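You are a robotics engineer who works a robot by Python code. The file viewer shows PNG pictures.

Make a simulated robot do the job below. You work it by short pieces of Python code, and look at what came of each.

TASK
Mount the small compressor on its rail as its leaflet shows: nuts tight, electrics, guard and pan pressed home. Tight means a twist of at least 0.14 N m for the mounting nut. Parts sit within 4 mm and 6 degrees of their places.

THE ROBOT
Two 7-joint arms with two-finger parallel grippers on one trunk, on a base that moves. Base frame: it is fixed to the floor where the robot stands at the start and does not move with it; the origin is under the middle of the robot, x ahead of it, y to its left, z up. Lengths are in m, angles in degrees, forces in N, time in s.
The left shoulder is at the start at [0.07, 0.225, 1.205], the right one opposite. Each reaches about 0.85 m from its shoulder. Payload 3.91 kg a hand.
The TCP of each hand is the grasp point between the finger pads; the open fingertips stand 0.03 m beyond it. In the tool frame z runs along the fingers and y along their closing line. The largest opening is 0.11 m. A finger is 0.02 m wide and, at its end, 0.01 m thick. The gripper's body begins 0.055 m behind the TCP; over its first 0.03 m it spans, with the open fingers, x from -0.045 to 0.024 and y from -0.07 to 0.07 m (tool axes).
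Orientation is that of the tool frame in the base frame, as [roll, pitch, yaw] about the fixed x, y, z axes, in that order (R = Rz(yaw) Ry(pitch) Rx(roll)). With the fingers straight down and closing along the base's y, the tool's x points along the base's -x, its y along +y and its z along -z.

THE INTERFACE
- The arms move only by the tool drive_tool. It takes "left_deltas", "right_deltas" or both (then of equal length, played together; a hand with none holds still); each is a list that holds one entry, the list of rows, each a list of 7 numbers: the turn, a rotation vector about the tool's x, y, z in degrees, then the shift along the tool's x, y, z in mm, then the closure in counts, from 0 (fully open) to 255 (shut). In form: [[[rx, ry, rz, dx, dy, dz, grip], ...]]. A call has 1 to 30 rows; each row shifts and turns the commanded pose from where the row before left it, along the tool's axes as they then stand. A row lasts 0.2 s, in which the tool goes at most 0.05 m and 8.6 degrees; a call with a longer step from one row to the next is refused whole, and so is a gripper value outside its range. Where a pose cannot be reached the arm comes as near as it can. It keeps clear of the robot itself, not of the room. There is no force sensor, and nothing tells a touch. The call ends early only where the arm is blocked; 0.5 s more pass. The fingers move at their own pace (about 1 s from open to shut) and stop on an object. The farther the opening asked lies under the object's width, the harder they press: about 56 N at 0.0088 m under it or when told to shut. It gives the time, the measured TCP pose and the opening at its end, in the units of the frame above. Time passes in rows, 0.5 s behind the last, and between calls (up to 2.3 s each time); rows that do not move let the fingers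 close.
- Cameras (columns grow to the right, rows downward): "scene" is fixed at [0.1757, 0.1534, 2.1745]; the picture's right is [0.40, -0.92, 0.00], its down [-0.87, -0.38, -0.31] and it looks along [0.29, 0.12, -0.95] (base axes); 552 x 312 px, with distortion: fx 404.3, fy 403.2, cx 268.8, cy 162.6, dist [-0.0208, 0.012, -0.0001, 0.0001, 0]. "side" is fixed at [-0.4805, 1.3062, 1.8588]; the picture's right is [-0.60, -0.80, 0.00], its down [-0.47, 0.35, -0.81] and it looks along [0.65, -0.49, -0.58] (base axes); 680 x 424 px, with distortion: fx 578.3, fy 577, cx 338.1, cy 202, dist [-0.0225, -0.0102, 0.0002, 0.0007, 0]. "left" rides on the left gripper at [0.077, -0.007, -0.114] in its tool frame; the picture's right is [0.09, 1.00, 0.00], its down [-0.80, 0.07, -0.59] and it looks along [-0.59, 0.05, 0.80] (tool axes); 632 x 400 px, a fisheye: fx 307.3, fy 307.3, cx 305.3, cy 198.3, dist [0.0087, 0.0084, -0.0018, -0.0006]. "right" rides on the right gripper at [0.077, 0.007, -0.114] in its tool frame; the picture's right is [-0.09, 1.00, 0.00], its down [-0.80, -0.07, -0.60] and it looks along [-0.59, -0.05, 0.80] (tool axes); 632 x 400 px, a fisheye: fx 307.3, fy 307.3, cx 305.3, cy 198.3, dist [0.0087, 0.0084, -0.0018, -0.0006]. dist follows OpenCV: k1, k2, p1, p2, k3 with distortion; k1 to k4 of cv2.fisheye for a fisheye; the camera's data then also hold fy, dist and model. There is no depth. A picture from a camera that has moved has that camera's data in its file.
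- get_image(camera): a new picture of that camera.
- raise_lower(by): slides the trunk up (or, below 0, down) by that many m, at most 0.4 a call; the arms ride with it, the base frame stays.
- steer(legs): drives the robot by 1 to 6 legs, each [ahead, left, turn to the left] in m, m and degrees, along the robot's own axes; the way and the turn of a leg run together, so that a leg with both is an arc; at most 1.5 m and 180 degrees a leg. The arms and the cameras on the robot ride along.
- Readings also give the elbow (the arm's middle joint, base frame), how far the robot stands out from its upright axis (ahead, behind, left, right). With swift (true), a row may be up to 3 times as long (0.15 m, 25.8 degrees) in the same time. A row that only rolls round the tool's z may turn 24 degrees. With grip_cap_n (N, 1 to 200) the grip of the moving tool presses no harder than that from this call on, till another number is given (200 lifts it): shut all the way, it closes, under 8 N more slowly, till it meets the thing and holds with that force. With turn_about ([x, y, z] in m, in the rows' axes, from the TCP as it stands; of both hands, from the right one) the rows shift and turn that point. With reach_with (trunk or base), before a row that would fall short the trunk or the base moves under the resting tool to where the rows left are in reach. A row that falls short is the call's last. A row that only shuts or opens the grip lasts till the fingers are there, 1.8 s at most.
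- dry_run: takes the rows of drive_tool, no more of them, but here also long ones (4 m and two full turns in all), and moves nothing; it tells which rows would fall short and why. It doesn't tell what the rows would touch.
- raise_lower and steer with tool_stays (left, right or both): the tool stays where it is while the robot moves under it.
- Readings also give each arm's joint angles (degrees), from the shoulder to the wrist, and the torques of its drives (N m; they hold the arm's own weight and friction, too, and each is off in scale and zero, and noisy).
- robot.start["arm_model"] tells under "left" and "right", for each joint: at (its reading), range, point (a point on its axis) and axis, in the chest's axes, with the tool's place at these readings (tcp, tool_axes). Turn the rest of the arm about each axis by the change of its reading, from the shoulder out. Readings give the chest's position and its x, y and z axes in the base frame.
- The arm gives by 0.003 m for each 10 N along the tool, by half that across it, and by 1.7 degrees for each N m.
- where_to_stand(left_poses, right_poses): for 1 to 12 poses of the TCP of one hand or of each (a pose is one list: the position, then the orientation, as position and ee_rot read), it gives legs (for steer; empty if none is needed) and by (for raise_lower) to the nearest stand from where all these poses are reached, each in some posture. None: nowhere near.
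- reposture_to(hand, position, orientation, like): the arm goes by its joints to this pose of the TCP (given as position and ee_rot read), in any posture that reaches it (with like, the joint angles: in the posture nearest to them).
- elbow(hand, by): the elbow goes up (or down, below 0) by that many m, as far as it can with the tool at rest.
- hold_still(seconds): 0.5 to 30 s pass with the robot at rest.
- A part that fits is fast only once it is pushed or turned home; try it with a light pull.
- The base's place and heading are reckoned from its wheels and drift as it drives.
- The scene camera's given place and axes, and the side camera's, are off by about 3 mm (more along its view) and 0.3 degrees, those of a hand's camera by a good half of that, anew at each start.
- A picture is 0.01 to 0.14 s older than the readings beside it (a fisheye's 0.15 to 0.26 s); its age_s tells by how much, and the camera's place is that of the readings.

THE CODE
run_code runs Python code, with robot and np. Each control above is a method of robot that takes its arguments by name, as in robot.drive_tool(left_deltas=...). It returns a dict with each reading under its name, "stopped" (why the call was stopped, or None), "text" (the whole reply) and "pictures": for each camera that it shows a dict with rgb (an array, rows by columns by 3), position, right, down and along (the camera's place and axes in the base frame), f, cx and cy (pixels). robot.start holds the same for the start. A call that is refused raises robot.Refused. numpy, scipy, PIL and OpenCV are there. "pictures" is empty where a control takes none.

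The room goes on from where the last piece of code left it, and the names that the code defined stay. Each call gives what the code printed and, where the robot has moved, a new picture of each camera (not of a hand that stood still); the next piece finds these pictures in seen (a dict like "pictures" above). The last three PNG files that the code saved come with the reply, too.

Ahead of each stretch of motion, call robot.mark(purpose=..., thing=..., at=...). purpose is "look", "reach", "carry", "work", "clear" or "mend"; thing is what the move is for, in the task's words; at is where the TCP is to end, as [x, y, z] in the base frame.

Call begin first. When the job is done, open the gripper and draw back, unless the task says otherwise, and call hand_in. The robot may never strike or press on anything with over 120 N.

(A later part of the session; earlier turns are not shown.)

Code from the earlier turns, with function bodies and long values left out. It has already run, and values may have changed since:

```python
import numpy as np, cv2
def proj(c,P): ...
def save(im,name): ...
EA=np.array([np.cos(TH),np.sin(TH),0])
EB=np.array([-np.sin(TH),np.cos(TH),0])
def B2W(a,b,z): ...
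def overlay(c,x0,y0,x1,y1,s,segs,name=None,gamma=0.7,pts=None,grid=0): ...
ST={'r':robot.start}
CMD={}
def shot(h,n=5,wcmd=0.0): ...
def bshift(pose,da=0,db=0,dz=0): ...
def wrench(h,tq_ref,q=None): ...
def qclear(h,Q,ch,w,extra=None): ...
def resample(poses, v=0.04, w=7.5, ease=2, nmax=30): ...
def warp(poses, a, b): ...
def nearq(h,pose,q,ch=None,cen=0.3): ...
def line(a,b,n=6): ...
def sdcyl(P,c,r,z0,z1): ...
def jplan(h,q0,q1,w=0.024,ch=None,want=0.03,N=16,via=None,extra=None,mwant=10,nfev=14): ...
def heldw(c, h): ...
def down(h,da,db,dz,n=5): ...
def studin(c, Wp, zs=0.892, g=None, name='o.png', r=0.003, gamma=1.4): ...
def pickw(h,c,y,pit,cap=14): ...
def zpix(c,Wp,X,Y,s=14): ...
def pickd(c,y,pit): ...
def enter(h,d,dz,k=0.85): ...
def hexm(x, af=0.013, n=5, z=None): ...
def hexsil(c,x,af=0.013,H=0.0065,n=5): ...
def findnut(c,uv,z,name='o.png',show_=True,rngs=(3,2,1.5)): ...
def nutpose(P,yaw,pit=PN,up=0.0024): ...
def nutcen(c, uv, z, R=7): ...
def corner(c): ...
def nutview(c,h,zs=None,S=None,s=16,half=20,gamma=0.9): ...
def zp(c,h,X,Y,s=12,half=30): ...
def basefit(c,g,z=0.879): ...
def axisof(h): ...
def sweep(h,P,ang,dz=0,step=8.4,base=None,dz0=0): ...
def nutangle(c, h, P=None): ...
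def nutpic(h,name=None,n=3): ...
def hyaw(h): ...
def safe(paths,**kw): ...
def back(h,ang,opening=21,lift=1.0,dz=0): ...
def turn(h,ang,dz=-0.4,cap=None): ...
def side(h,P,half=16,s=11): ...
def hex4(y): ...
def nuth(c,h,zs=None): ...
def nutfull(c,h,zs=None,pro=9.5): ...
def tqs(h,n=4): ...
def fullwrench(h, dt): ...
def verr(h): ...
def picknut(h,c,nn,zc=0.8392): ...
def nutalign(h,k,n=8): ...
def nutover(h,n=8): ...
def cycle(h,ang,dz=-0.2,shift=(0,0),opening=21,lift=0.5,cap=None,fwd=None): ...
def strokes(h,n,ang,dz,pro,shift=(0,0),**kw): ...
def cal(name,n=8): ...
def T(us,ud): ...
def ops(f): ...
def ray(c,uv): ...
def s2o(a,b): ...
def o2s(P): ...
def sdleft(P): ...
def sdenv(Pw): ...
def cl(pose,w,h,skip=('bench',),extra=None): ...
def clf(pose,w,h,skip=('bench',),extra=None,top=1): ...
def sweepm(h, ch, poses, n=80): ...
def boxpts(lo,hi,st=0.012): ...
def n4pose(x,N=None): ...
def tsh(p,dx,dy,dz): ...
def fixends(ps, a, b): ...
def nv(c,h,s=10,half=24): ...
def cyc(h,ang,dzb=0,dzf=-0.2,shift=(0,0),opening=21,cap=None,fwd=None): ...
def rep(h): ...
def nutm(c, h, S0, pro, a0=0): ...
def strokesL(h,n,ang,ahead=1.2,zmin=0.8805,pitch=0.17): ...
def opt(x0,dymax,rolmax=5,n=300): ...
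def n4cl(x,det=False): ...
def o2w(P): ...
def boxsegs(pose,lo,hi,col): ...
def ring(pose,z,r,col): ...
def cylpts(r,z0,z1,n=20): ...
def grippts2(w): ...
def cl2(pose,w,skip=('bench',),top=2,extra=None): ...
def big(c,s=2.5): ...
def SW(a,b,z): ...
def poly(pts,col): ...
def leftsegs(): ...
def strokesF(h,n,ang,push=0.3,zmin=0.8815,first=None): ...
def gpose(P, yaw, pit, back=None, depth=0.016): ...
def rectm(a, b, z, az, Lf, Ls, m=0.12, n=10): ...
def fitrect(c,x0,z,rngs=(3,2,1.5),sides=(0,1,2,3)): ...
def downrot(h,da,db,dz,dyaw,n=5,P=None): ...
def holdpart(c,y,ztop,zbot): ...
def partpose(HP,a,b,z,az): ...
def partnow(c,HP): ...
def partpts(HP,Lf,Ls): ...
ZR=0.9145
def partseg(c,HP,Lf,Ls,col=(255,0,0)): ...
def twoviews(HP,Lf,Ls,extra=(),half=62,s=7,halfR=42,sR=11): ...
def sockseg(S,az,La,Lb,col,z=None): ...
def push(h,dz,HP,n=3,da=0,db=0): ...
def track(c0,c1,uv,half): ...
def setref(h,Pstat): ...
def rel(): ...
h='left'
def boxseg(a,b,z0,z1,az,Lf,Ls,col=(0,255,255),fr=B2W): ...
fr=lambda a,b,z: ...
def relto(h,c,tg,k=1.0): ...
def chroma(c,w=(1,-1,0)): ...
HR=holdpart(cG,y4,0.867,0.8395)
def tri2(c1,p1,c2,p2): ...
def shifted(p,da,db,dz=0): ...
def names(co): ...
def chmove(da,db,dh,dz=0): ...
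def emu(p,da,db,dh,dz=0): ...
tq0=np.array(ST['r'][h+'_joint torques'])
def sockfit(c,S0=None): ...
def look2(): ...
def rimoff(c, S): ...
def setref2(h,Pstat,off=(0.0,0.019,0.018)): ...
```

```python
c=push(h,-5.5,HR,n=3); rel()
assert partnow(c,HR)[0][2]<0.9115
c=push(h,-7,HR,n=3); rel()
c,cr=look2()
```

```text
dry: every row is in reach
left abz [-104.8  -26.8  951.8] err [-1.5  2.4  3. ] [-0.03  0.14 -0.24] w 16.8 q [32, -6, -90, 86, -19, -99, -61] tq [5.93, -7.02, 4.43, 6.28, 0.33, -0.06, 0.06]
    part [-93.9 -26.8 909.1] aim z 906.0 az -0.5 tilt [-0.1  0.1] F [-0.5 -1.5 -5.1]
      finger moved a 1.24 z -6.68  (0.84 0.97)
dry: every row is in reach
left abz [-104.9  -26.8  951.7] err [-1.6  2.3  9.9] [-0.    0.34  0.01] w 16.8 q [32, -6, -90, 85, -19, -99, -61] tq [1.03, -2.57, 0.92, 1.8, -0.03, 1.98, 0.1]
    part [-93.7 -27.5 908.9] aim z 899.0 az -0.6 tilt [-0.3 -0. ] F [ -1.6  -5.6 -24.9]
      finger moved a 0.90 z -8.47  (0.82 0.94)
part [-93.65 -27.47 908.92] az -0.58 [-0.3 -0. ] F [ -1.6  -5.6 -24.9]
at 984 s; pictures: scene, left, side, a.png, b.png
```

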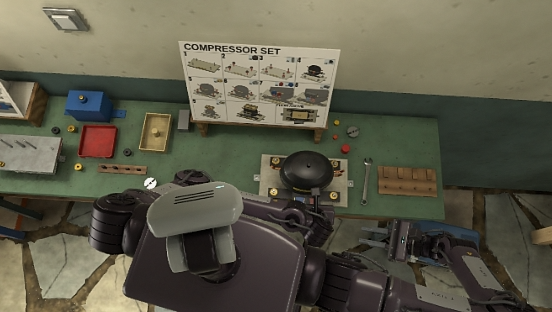

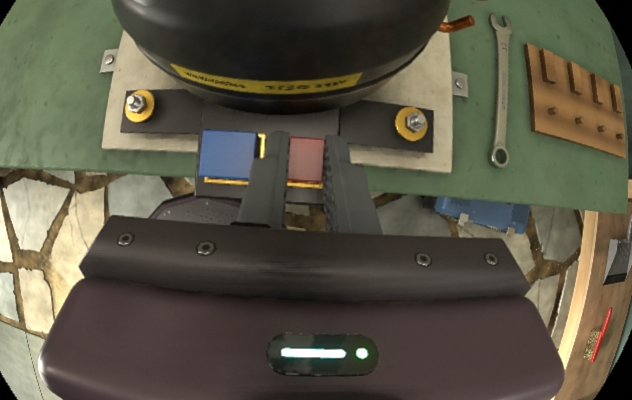

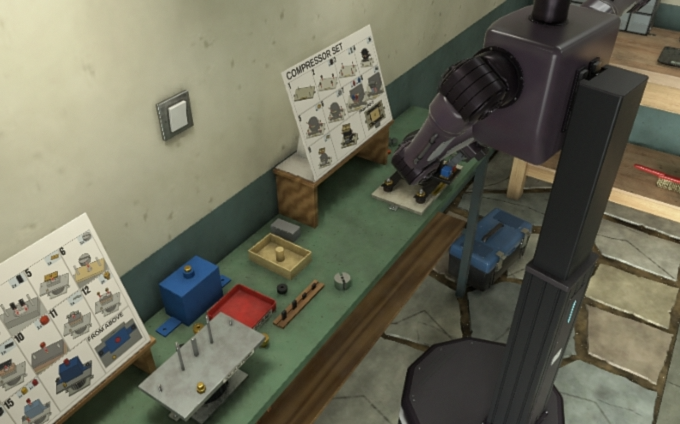

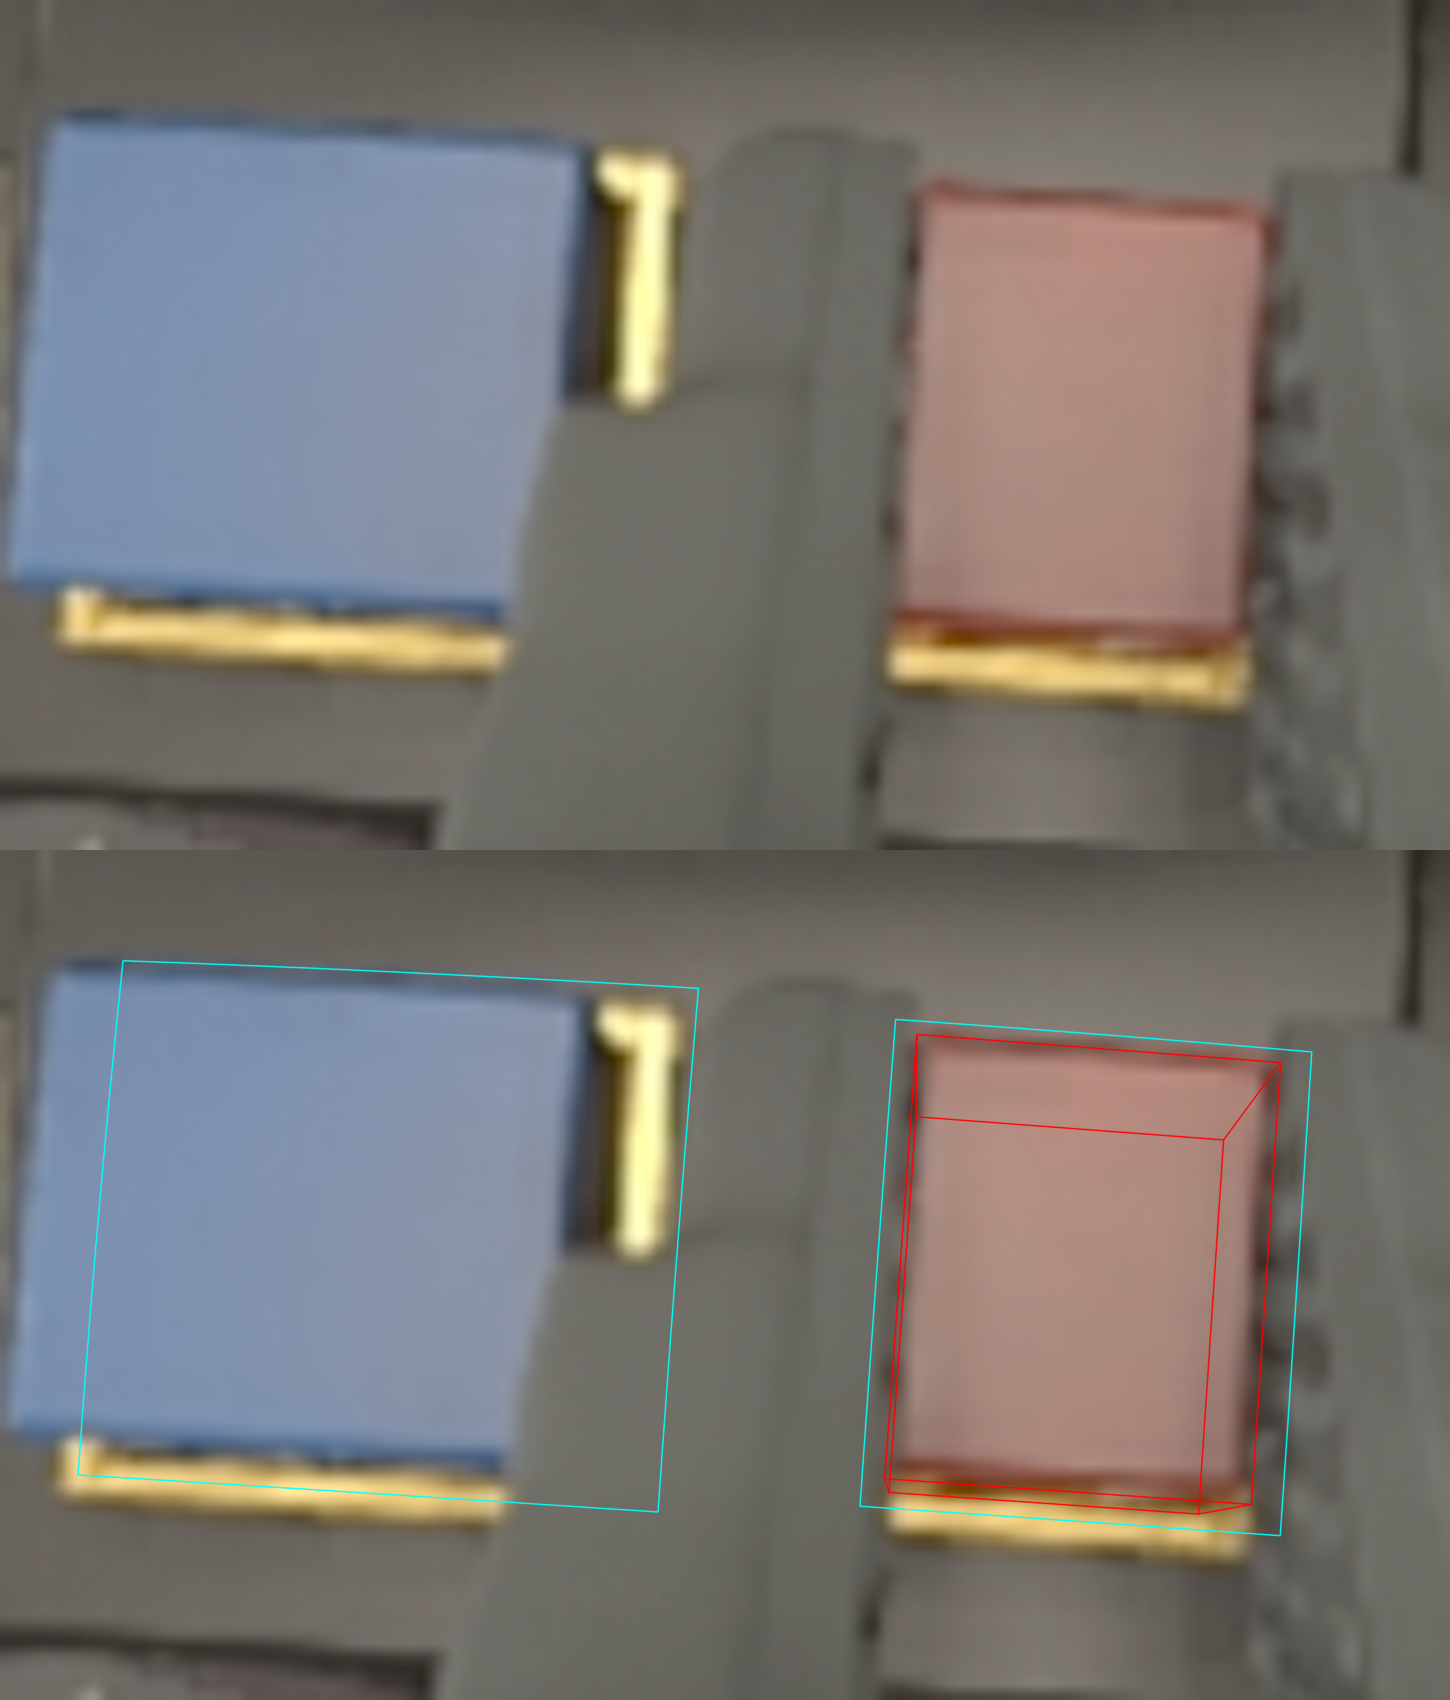

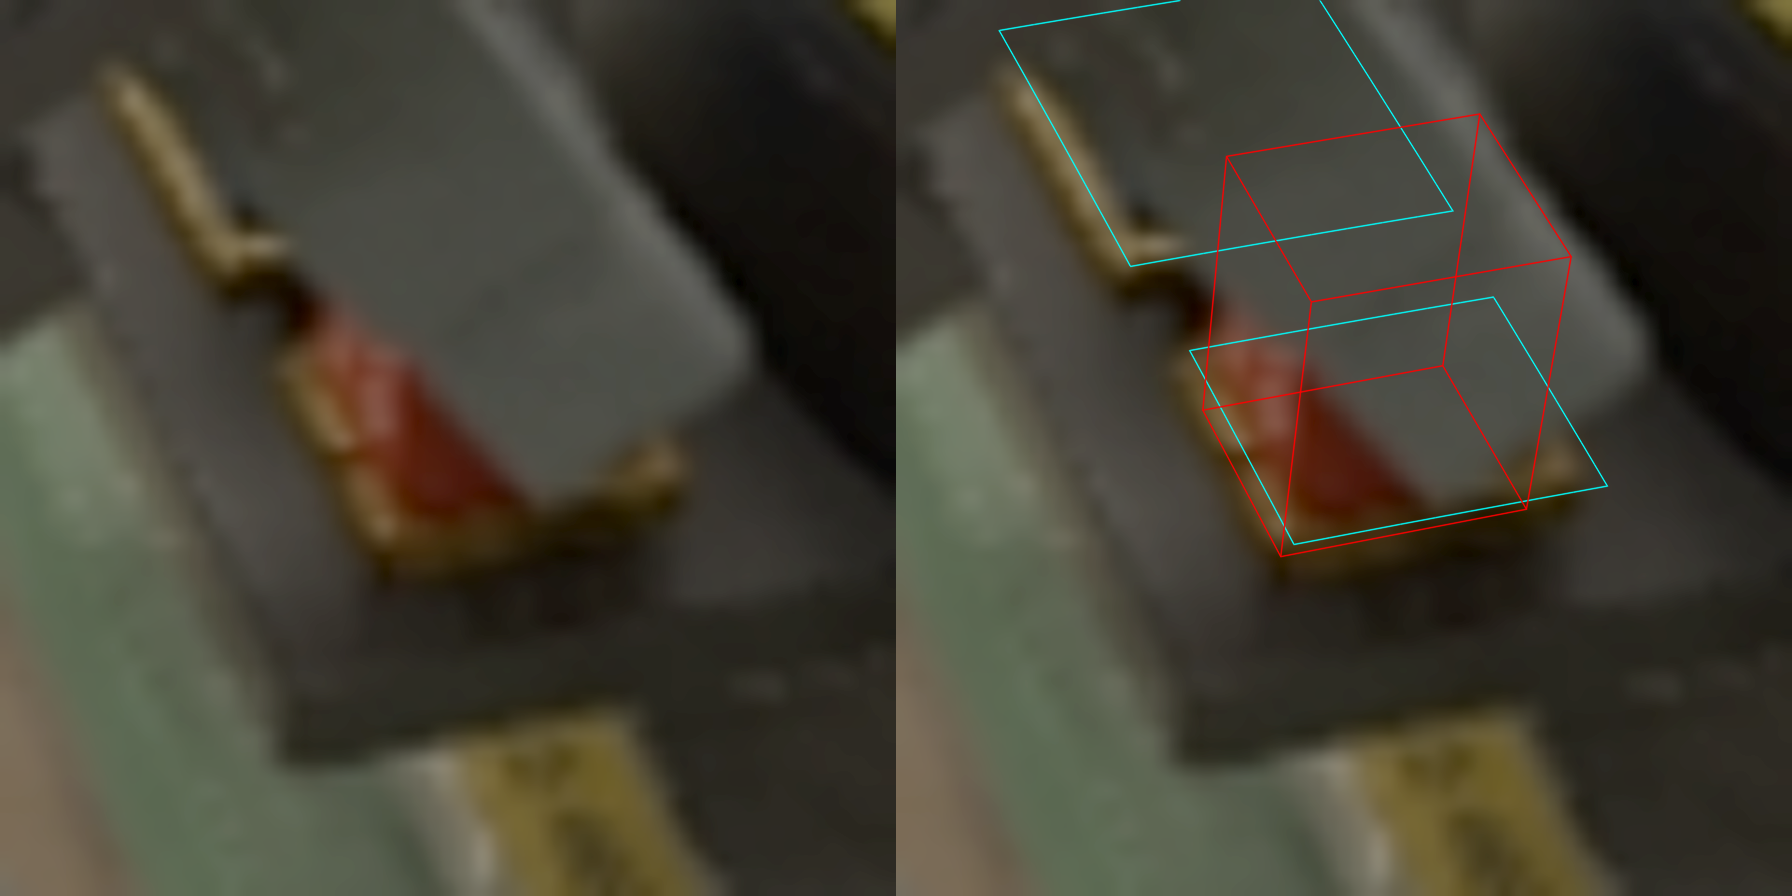

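```python
c=push(h,8.6,HR,n=3,da=-0.6,db=0.8); rel()
c_before=shot(h,n=6); cr0=shot('right',n=10)
safe({h:([CMD[h]]*3+[bshift(CMD[h],0,0,7*(i+1)/4) for i in range(4)],255)},grip_cap_n=1.5)
c=shot(h,n=6); print(partnow(c,HR),wrench(h,tq0).round(1)); rel()
u,v=proj(c,B2W(*partnow(c,HR)[0]))[0]; bx=(int(u)-55,int(v)-60,int(u)+55,int(v)+50)
save(np.hstack([overlay(c_before,*bx,8,[],gamma=0.7),overlay(c,*bx,8,[],gamma=0.7)]),'a.png')
cr=shot('right',n=10); u,v=proj(cr,B2W(*partnow(c,HR)[0]))[0]; bx=(int(u)-42,int(v)-42,int(u)+42,int(v)+42); save(np.hstack([overlay(cr0,*bx,11,[],gamma=0.7),overlay(cr,*bx,11,[],gamma=0.7)]),'b.png')
for cc in (c_before,c): fitrect(chroma(cc),[*partnow(cc,HR)[0][:2],-0.5,0.0216,0.017],partnow(cc,HR)[0][2]+0.0275)
```

```text
dry: every row is in reach
left abz [-104.7  -26.8  951.8] err [-0.8  1.5  1.4] [-0.04 -0.06 -0.08] w 16.8 q [32, -6, -90, 86, -19, -99, -61] tq [6.63, -7.45, 4.31, 7.49, 0.32, -0.47, 0.02]
    part [-93.6 -27.3 908.8] aim z 907.6 az -0.6 tilt [0.1 0.1] F [-1.5  1.2 -0.7]
      finger moved a 1.02 z -8.32  (0.83 0.95)
dry: every row is in reach
left abz [-106.2  -26.5  957.4] err [-2.3  1.8  0. ] [-0.36 -0.06  0.09] w 17.9 q [31, -5, -90, 88, -19, -99, -62] tq [7.51, -7.61, 4.55, 6.96, 0.37, -0.85, -0.09]
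(array([-0.09500089, -0.02616264,  0.91529656]), np.float64(-0.8116515905274714), array([0.12210995, 0.25737486])) [ 0.   0.5 -0.7]
      finger moved a 0.65 z -3.01  (0.89 0.96)
  fit rms px 0.22 used [10, 10, 10, 10]
rect [-92.95 -27.21] az -0.40 size 20.53 x 16.84
  fit rms px 0.21 used [10, 10, 10, 10]
rect [-95.01 -25.78] az -0.39 size 21.68 x 17.54
at 987 s; pictures: scene, left, side, a.png, b.png
```

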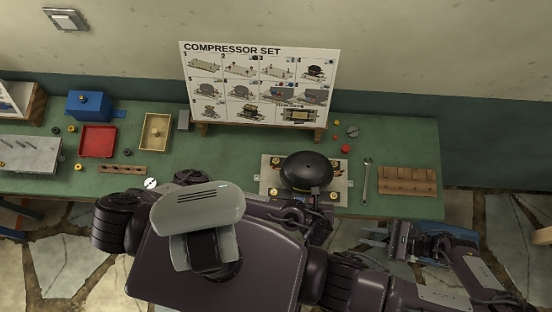

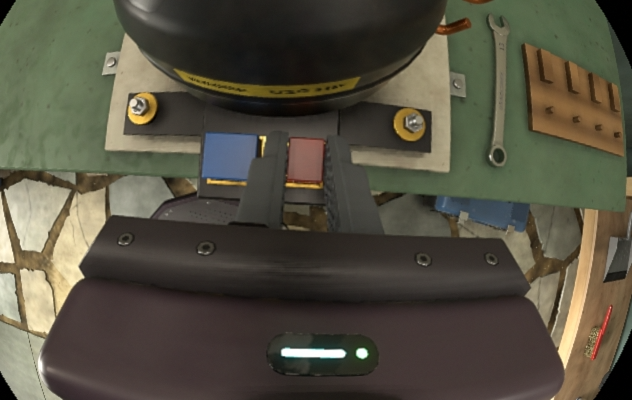

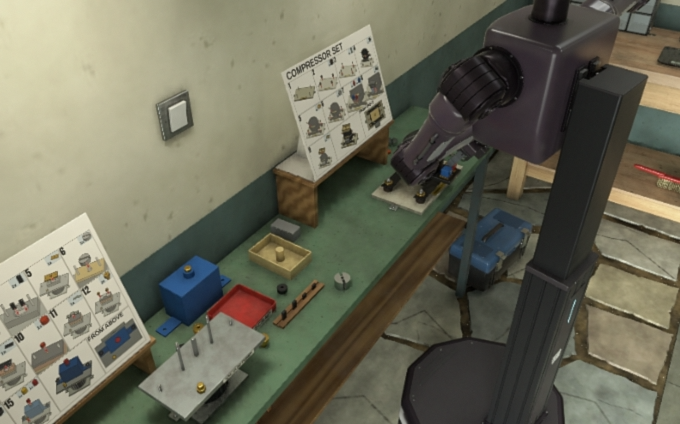

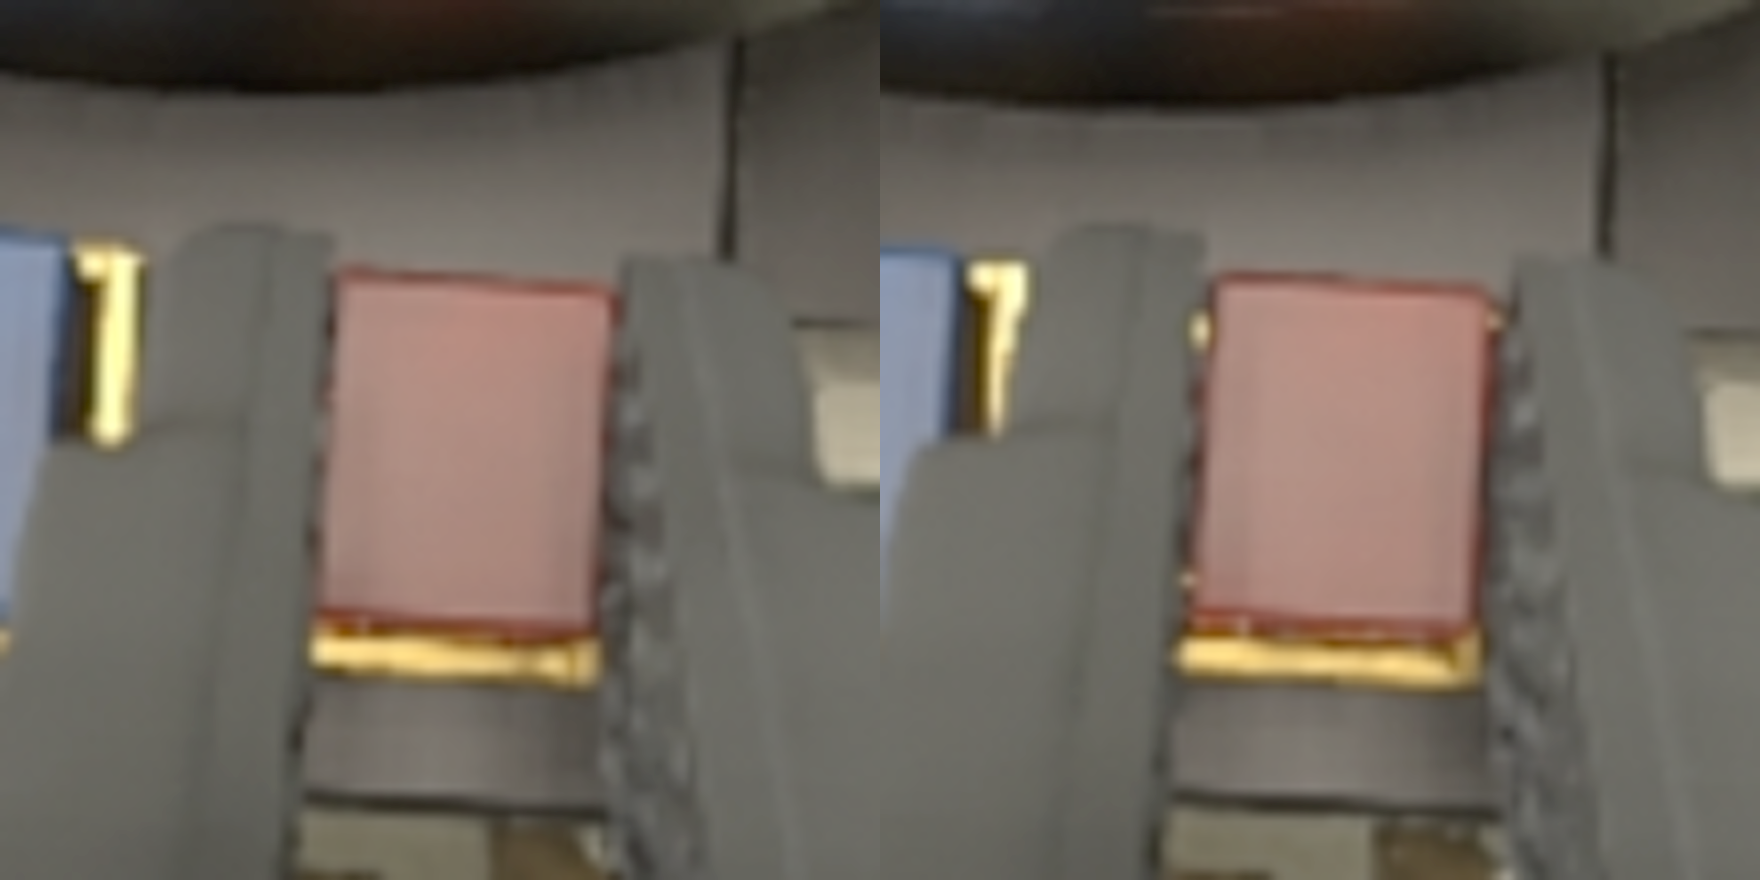

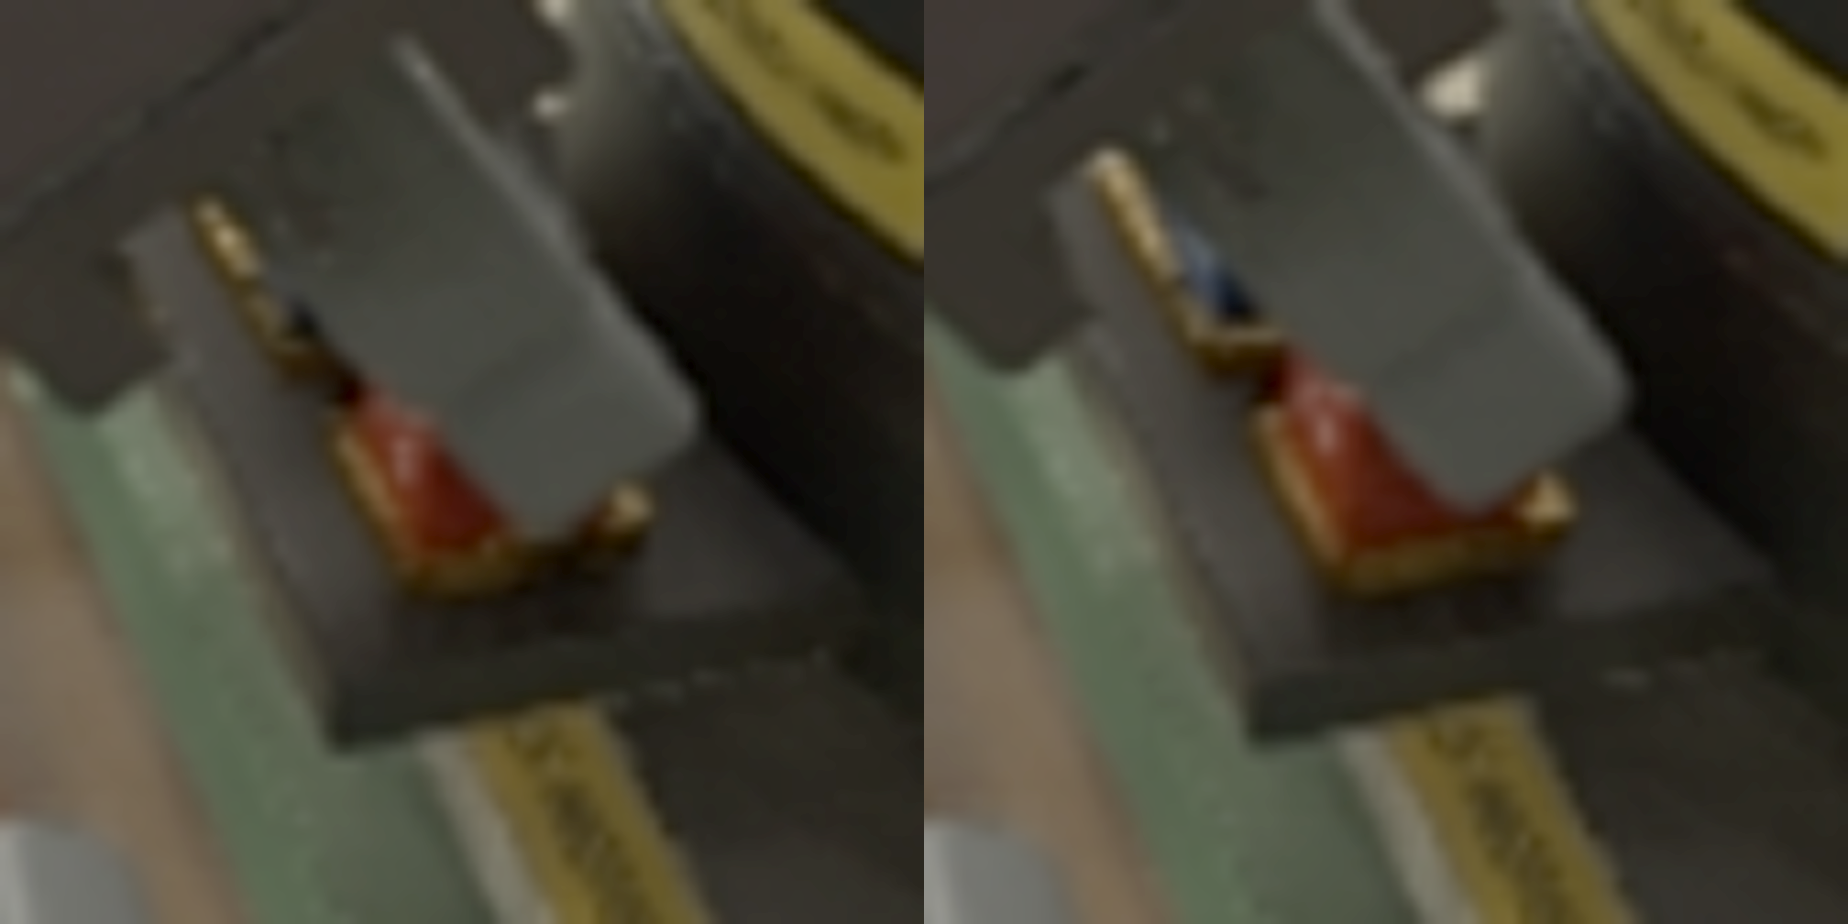

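```python
import cv2
from scipy.ndimage import map_coordinates, gaussian_filter
def ortho(c,a0,b0,z,ha,hb,res=0.0002):
    A,B=np.meshgrid(a0+np.arange(ha,-ha,-res),b0+np.arange(hb,-hb,-res),indexing='ij'); W=B2W(0,0,z)+A.reshape(-1,1)*EA+B.reshape(-1,1)*EB; uv=proj(c,W)
    return np.stack([map_coordinates(c['rgb'][:,:,k].astype(float),[uv[:,1],uv[:,0]],order=3).reshape(A.shape) for k in range(3)],-1)
def gold(im): return np.clip((np.minimum(im[...,0],im[...,1]*1.15)-im[...,2]-25)/50,0,1)
def sockshift(c0,c1,HP0,HP1=None,show=False):
    # how far the part must go to stand over the socket as it did in c0
    HP1=HP0 if HP1 is None else HP1; res=0.0002
    g0=gold(ortho(c0,-0.094,-0.005,ZR,0.026,0.046)); g1=gold(ortho(c1,-0.094,-0.005,ZR,0.026,0.046)); m=25
    t=g0[m:-m,m:-m].astype(np.float32); r=cv2.matchTemplate(g1.astype(np.float32),t,cv2.TM_CCORR_NORMED); i,j=np.unravel_index(r.argmax(),r.shape)
    sh=np.array([-(i-m),-(j-m)])*res; d=(partnow(c0,HP0)[0][:2]+sh-partnow(c1,HP1)[0][:2])*1000
    if show: save(np.clip(np.dstack([g0,np.roll(g1,(m-i,m-j),(0,1)),g0*0])*255,0,255).astype(np.uint8).repeat(3,0).repeat(3,1),'c.png')
    print('   go a %.2f b %.2f (match %.2f), part z %.1f'%(d[0],d[1],r.max(),partnow(c1,HP1)[0][2]*1000)); return d
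cSeat=c_before
robot.mark(purpose='mend',thing='red overload',at=bshift(CMD[h],0,0,5)[0].round(4).tolist())
safe({h:([CMD[h]]+[bshift(CMD[h],0,0,z) for z in(2.5,5)],255)},grip_cap_n=200)
c,cr=look2(); rel(); d=sockshift(cSeat,c,HR,show=True)
fitrect(chroma(c),[*partnow(c,HR)[0][:2],-0.5,0.0216,0.017],partnow(c,HR)[0][2]+0.0275);
```

```text
dry: every row is in reach
left abz [-104.3  -26.1  963.4] err [-0.4  2.2  1. ] [ 0.07 -0.16 -0.24] w 16.6 q [31, -5, -89, 88, -19, -100, -62] tq [7.49, -8.53, 4.83, 7.13, 0.42, -0.38, -0.04]
part [-93.39 -25.84 920.76] az -0.37 [0.19 0.01] F [ 0.2 -2.2 -1.4]
      finger moved a -0.72 z 1.34  (0.96 0.99)
   go a 0.94 b -1.04 (match 0.83), part z 920.8
  fit rms px 0.09 used [10, 10, 10, 10]
rect [-82.52 -25.62] az 0.11 size 0.00 x 16.77
at 988 s; pictures: scene, left, side, a.png, b.png, c.png
```

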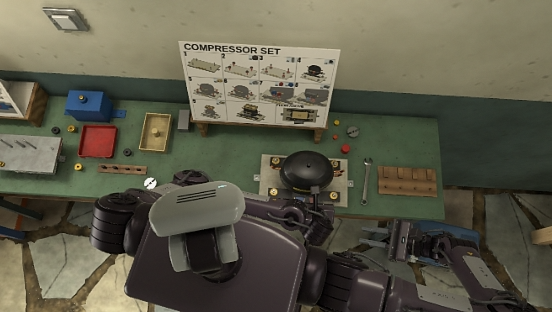

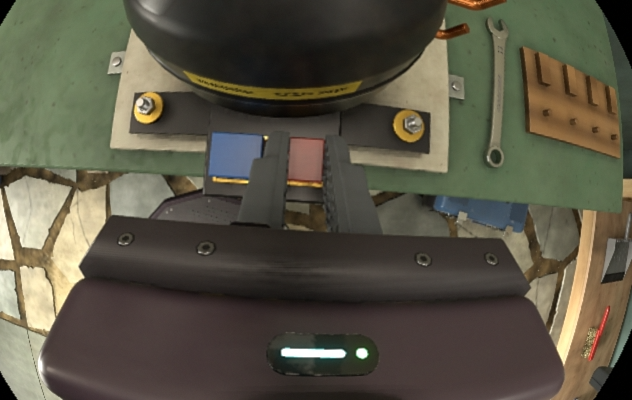

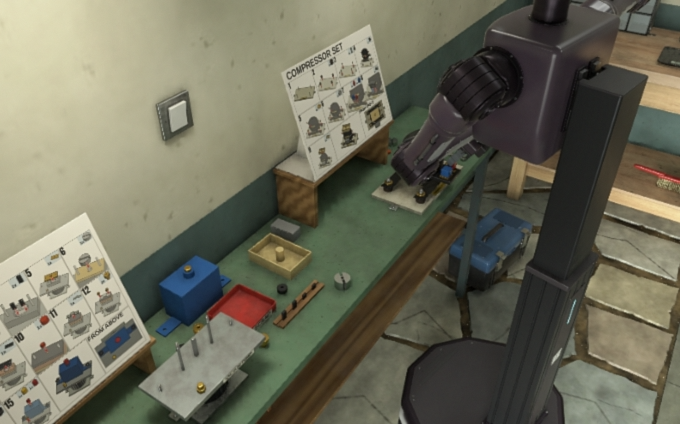

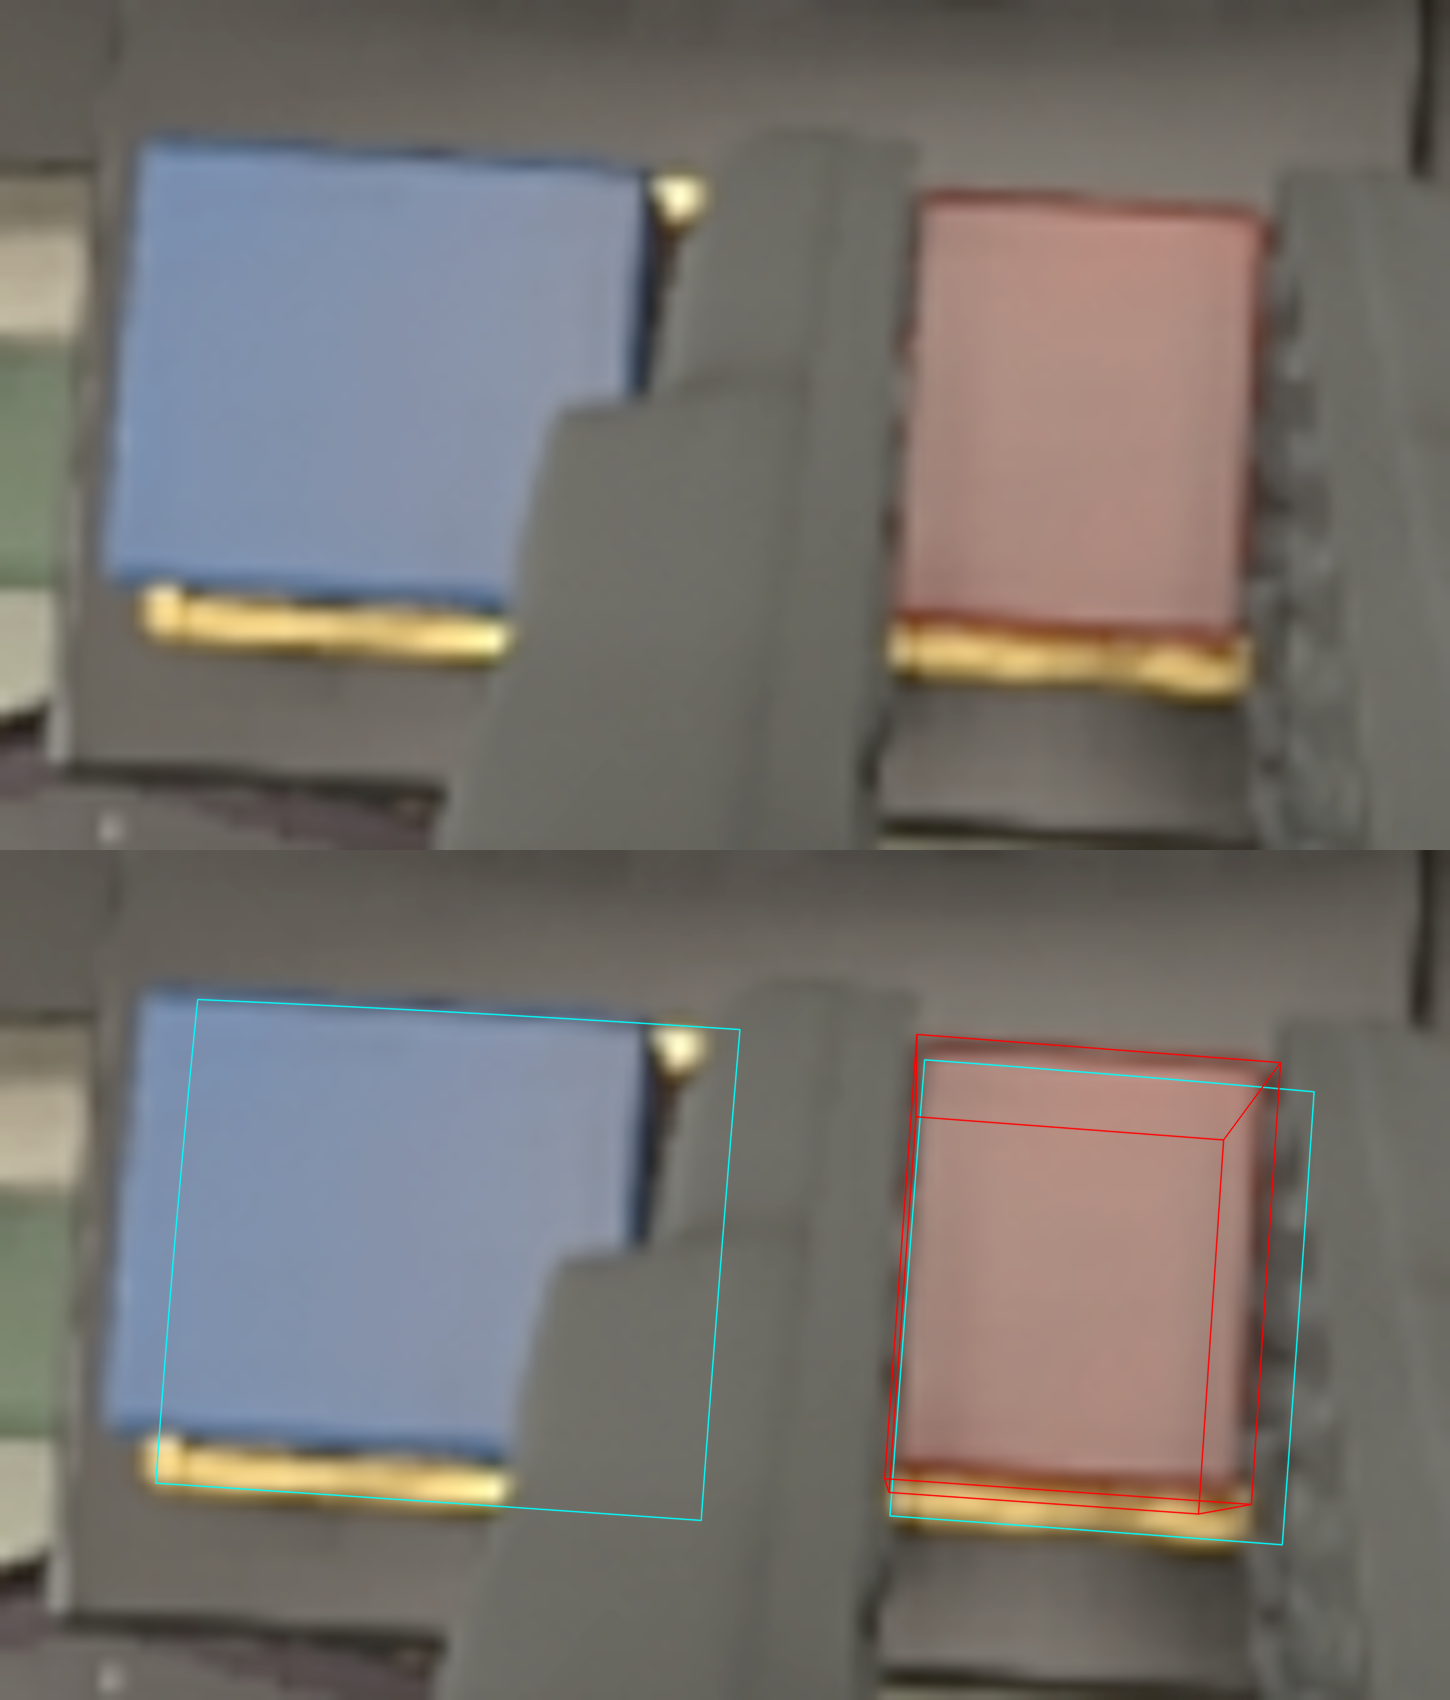

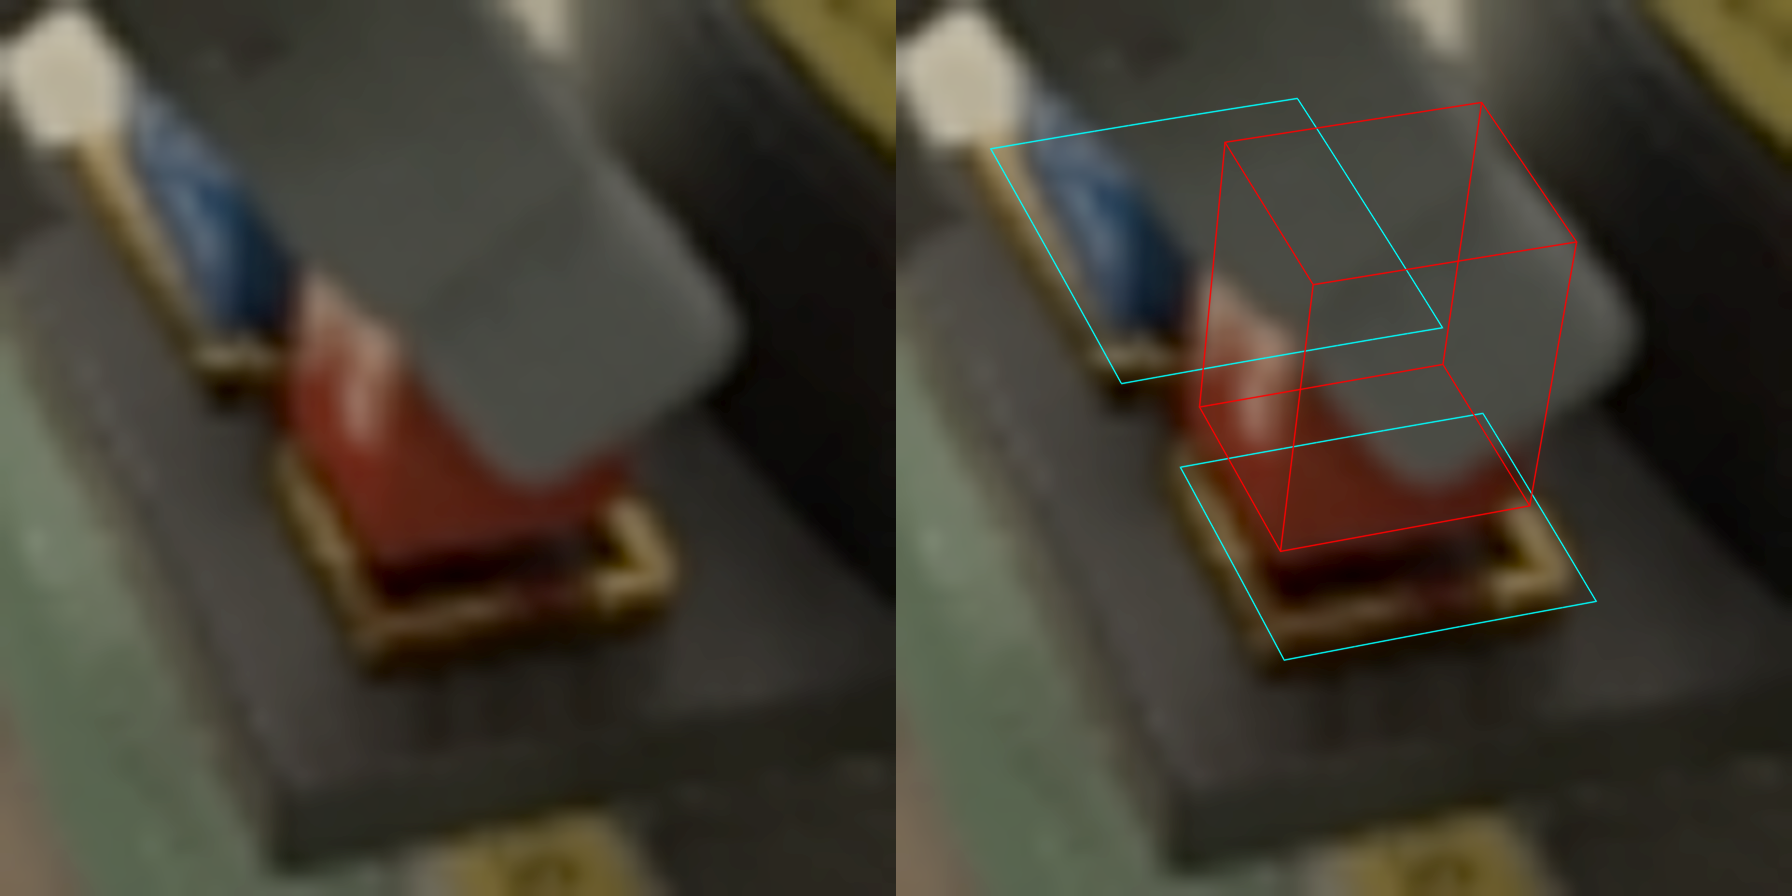

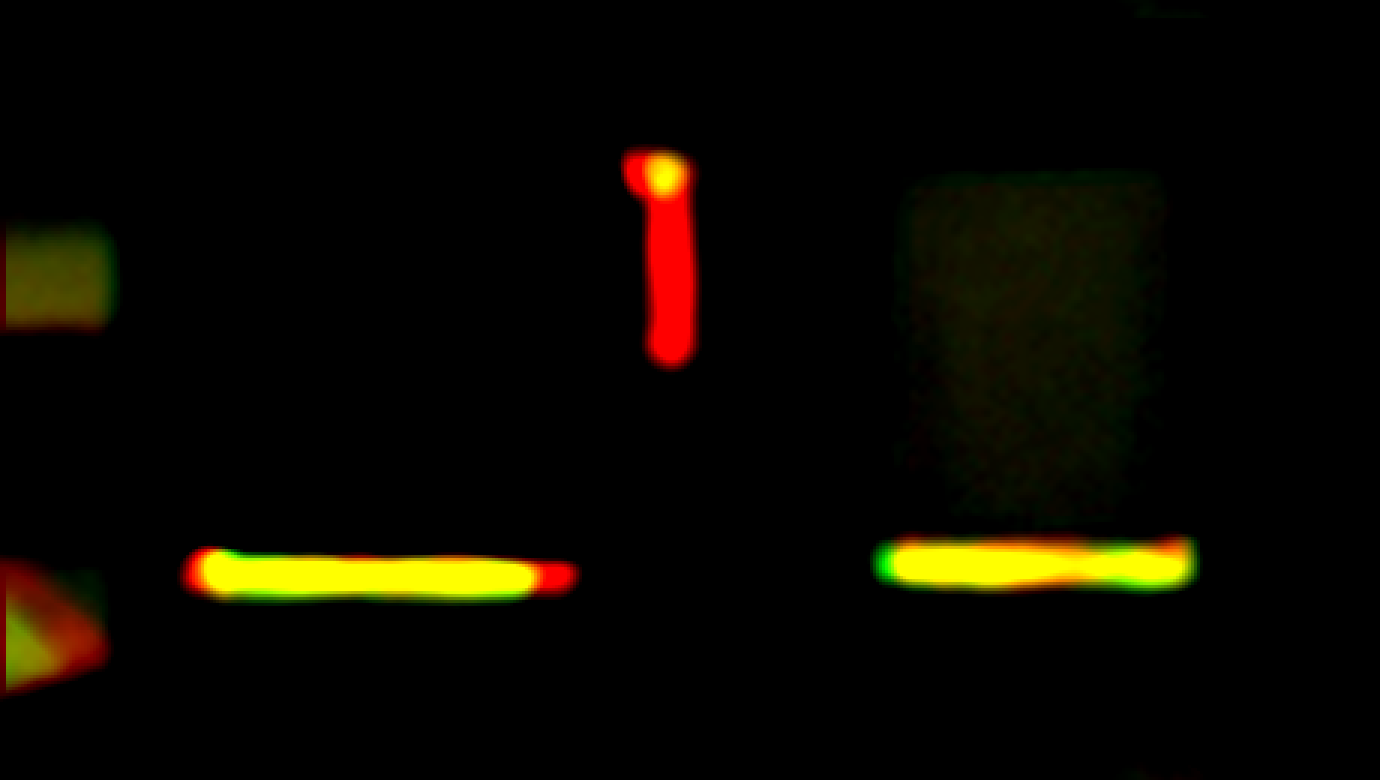

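```python
robot.mark(purpose='work',thing='red overload',at=bshift(CMD[h],0.5,-0.6,-12)[0].round(4).tolist())
safe({h:(downrot(h,0.4,-0.5,-3.2,0,n=3),255)})
c=shot(h,n=8); rel(); d=sockshift(cSeat,c,HR,show=True); print(wrench(h,tq0).round(1))
```

```text
dry: every row is in reach
left abz [-105.3  -26.6  960.3] err [-1.8  2.2  1.1] [ 0.07 -0.16 -0.24] w 16.6 q [31, -6, -89, 87, -19, -100, -62] tq [7.94, -8.67, 4.94, 7.15, 0.53, -0.38, -0.01]
      finger moved a 0.57 z -0.12  (0.98 0.99)
   go a -0.23 b -0.42 (match 0.92), part z 917.4
[ 0.8 -2.7 -1.1]
at 989 s; pictures: scene, left, side, c.png
```

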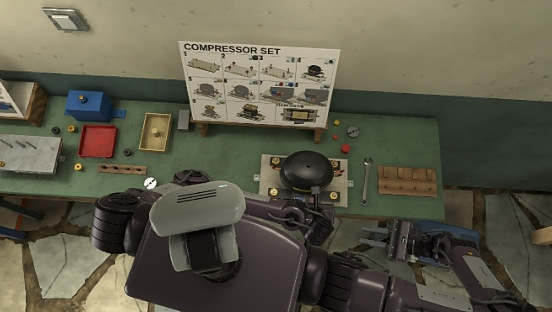

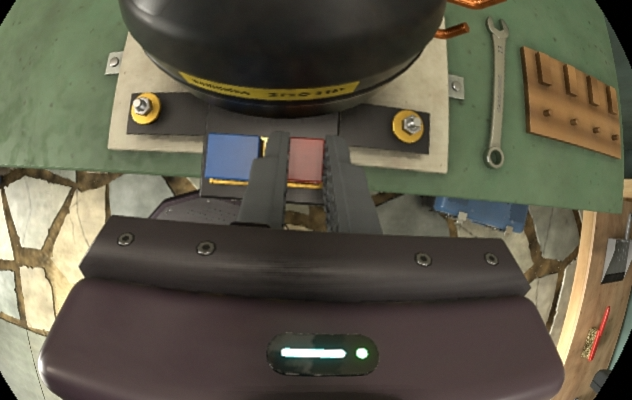

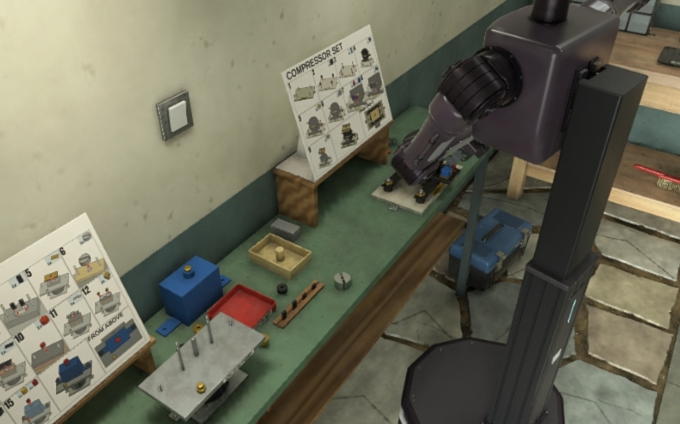

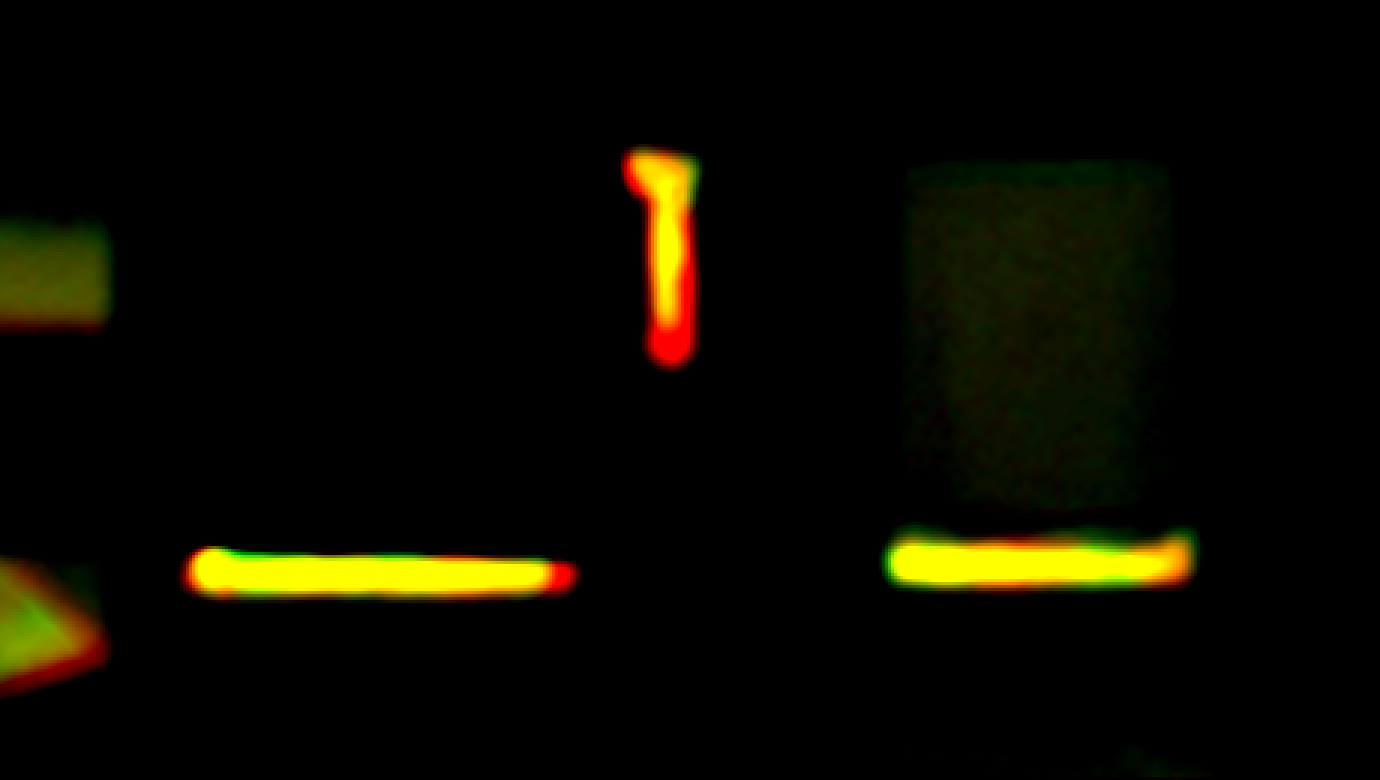

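```python
c=push(h,-5.5,HR,n=3,da=-0.2,db=-0.1); rel(); d=sockshift(cSeat,shot(h,n=6),HR)
```

```text
dry: every row is in reach
left abz [-104.3  -26.5  955.5] err [-0.6  2.4  1.8] [ 0.07 -0.16 -0.24] w 16.6 q [31, -6, -90, 87, -19, -99, -62] tq [7.57, -8.05, 5.61, 6.73, 0.42, -0.48, -0.07]
    part [-92.5 -27.1 912.5] aim z 910.9 az -0.4 tilt [0.2 0.1] F [ 1.4 -2.2 -1.8]
      finger moved a 0.40 z -2.11  (0.92 0.98)
   go a 0.25 b -0.42 (match 0.96), part z 912.5
at 990 s; pictures: scene, left, side
```

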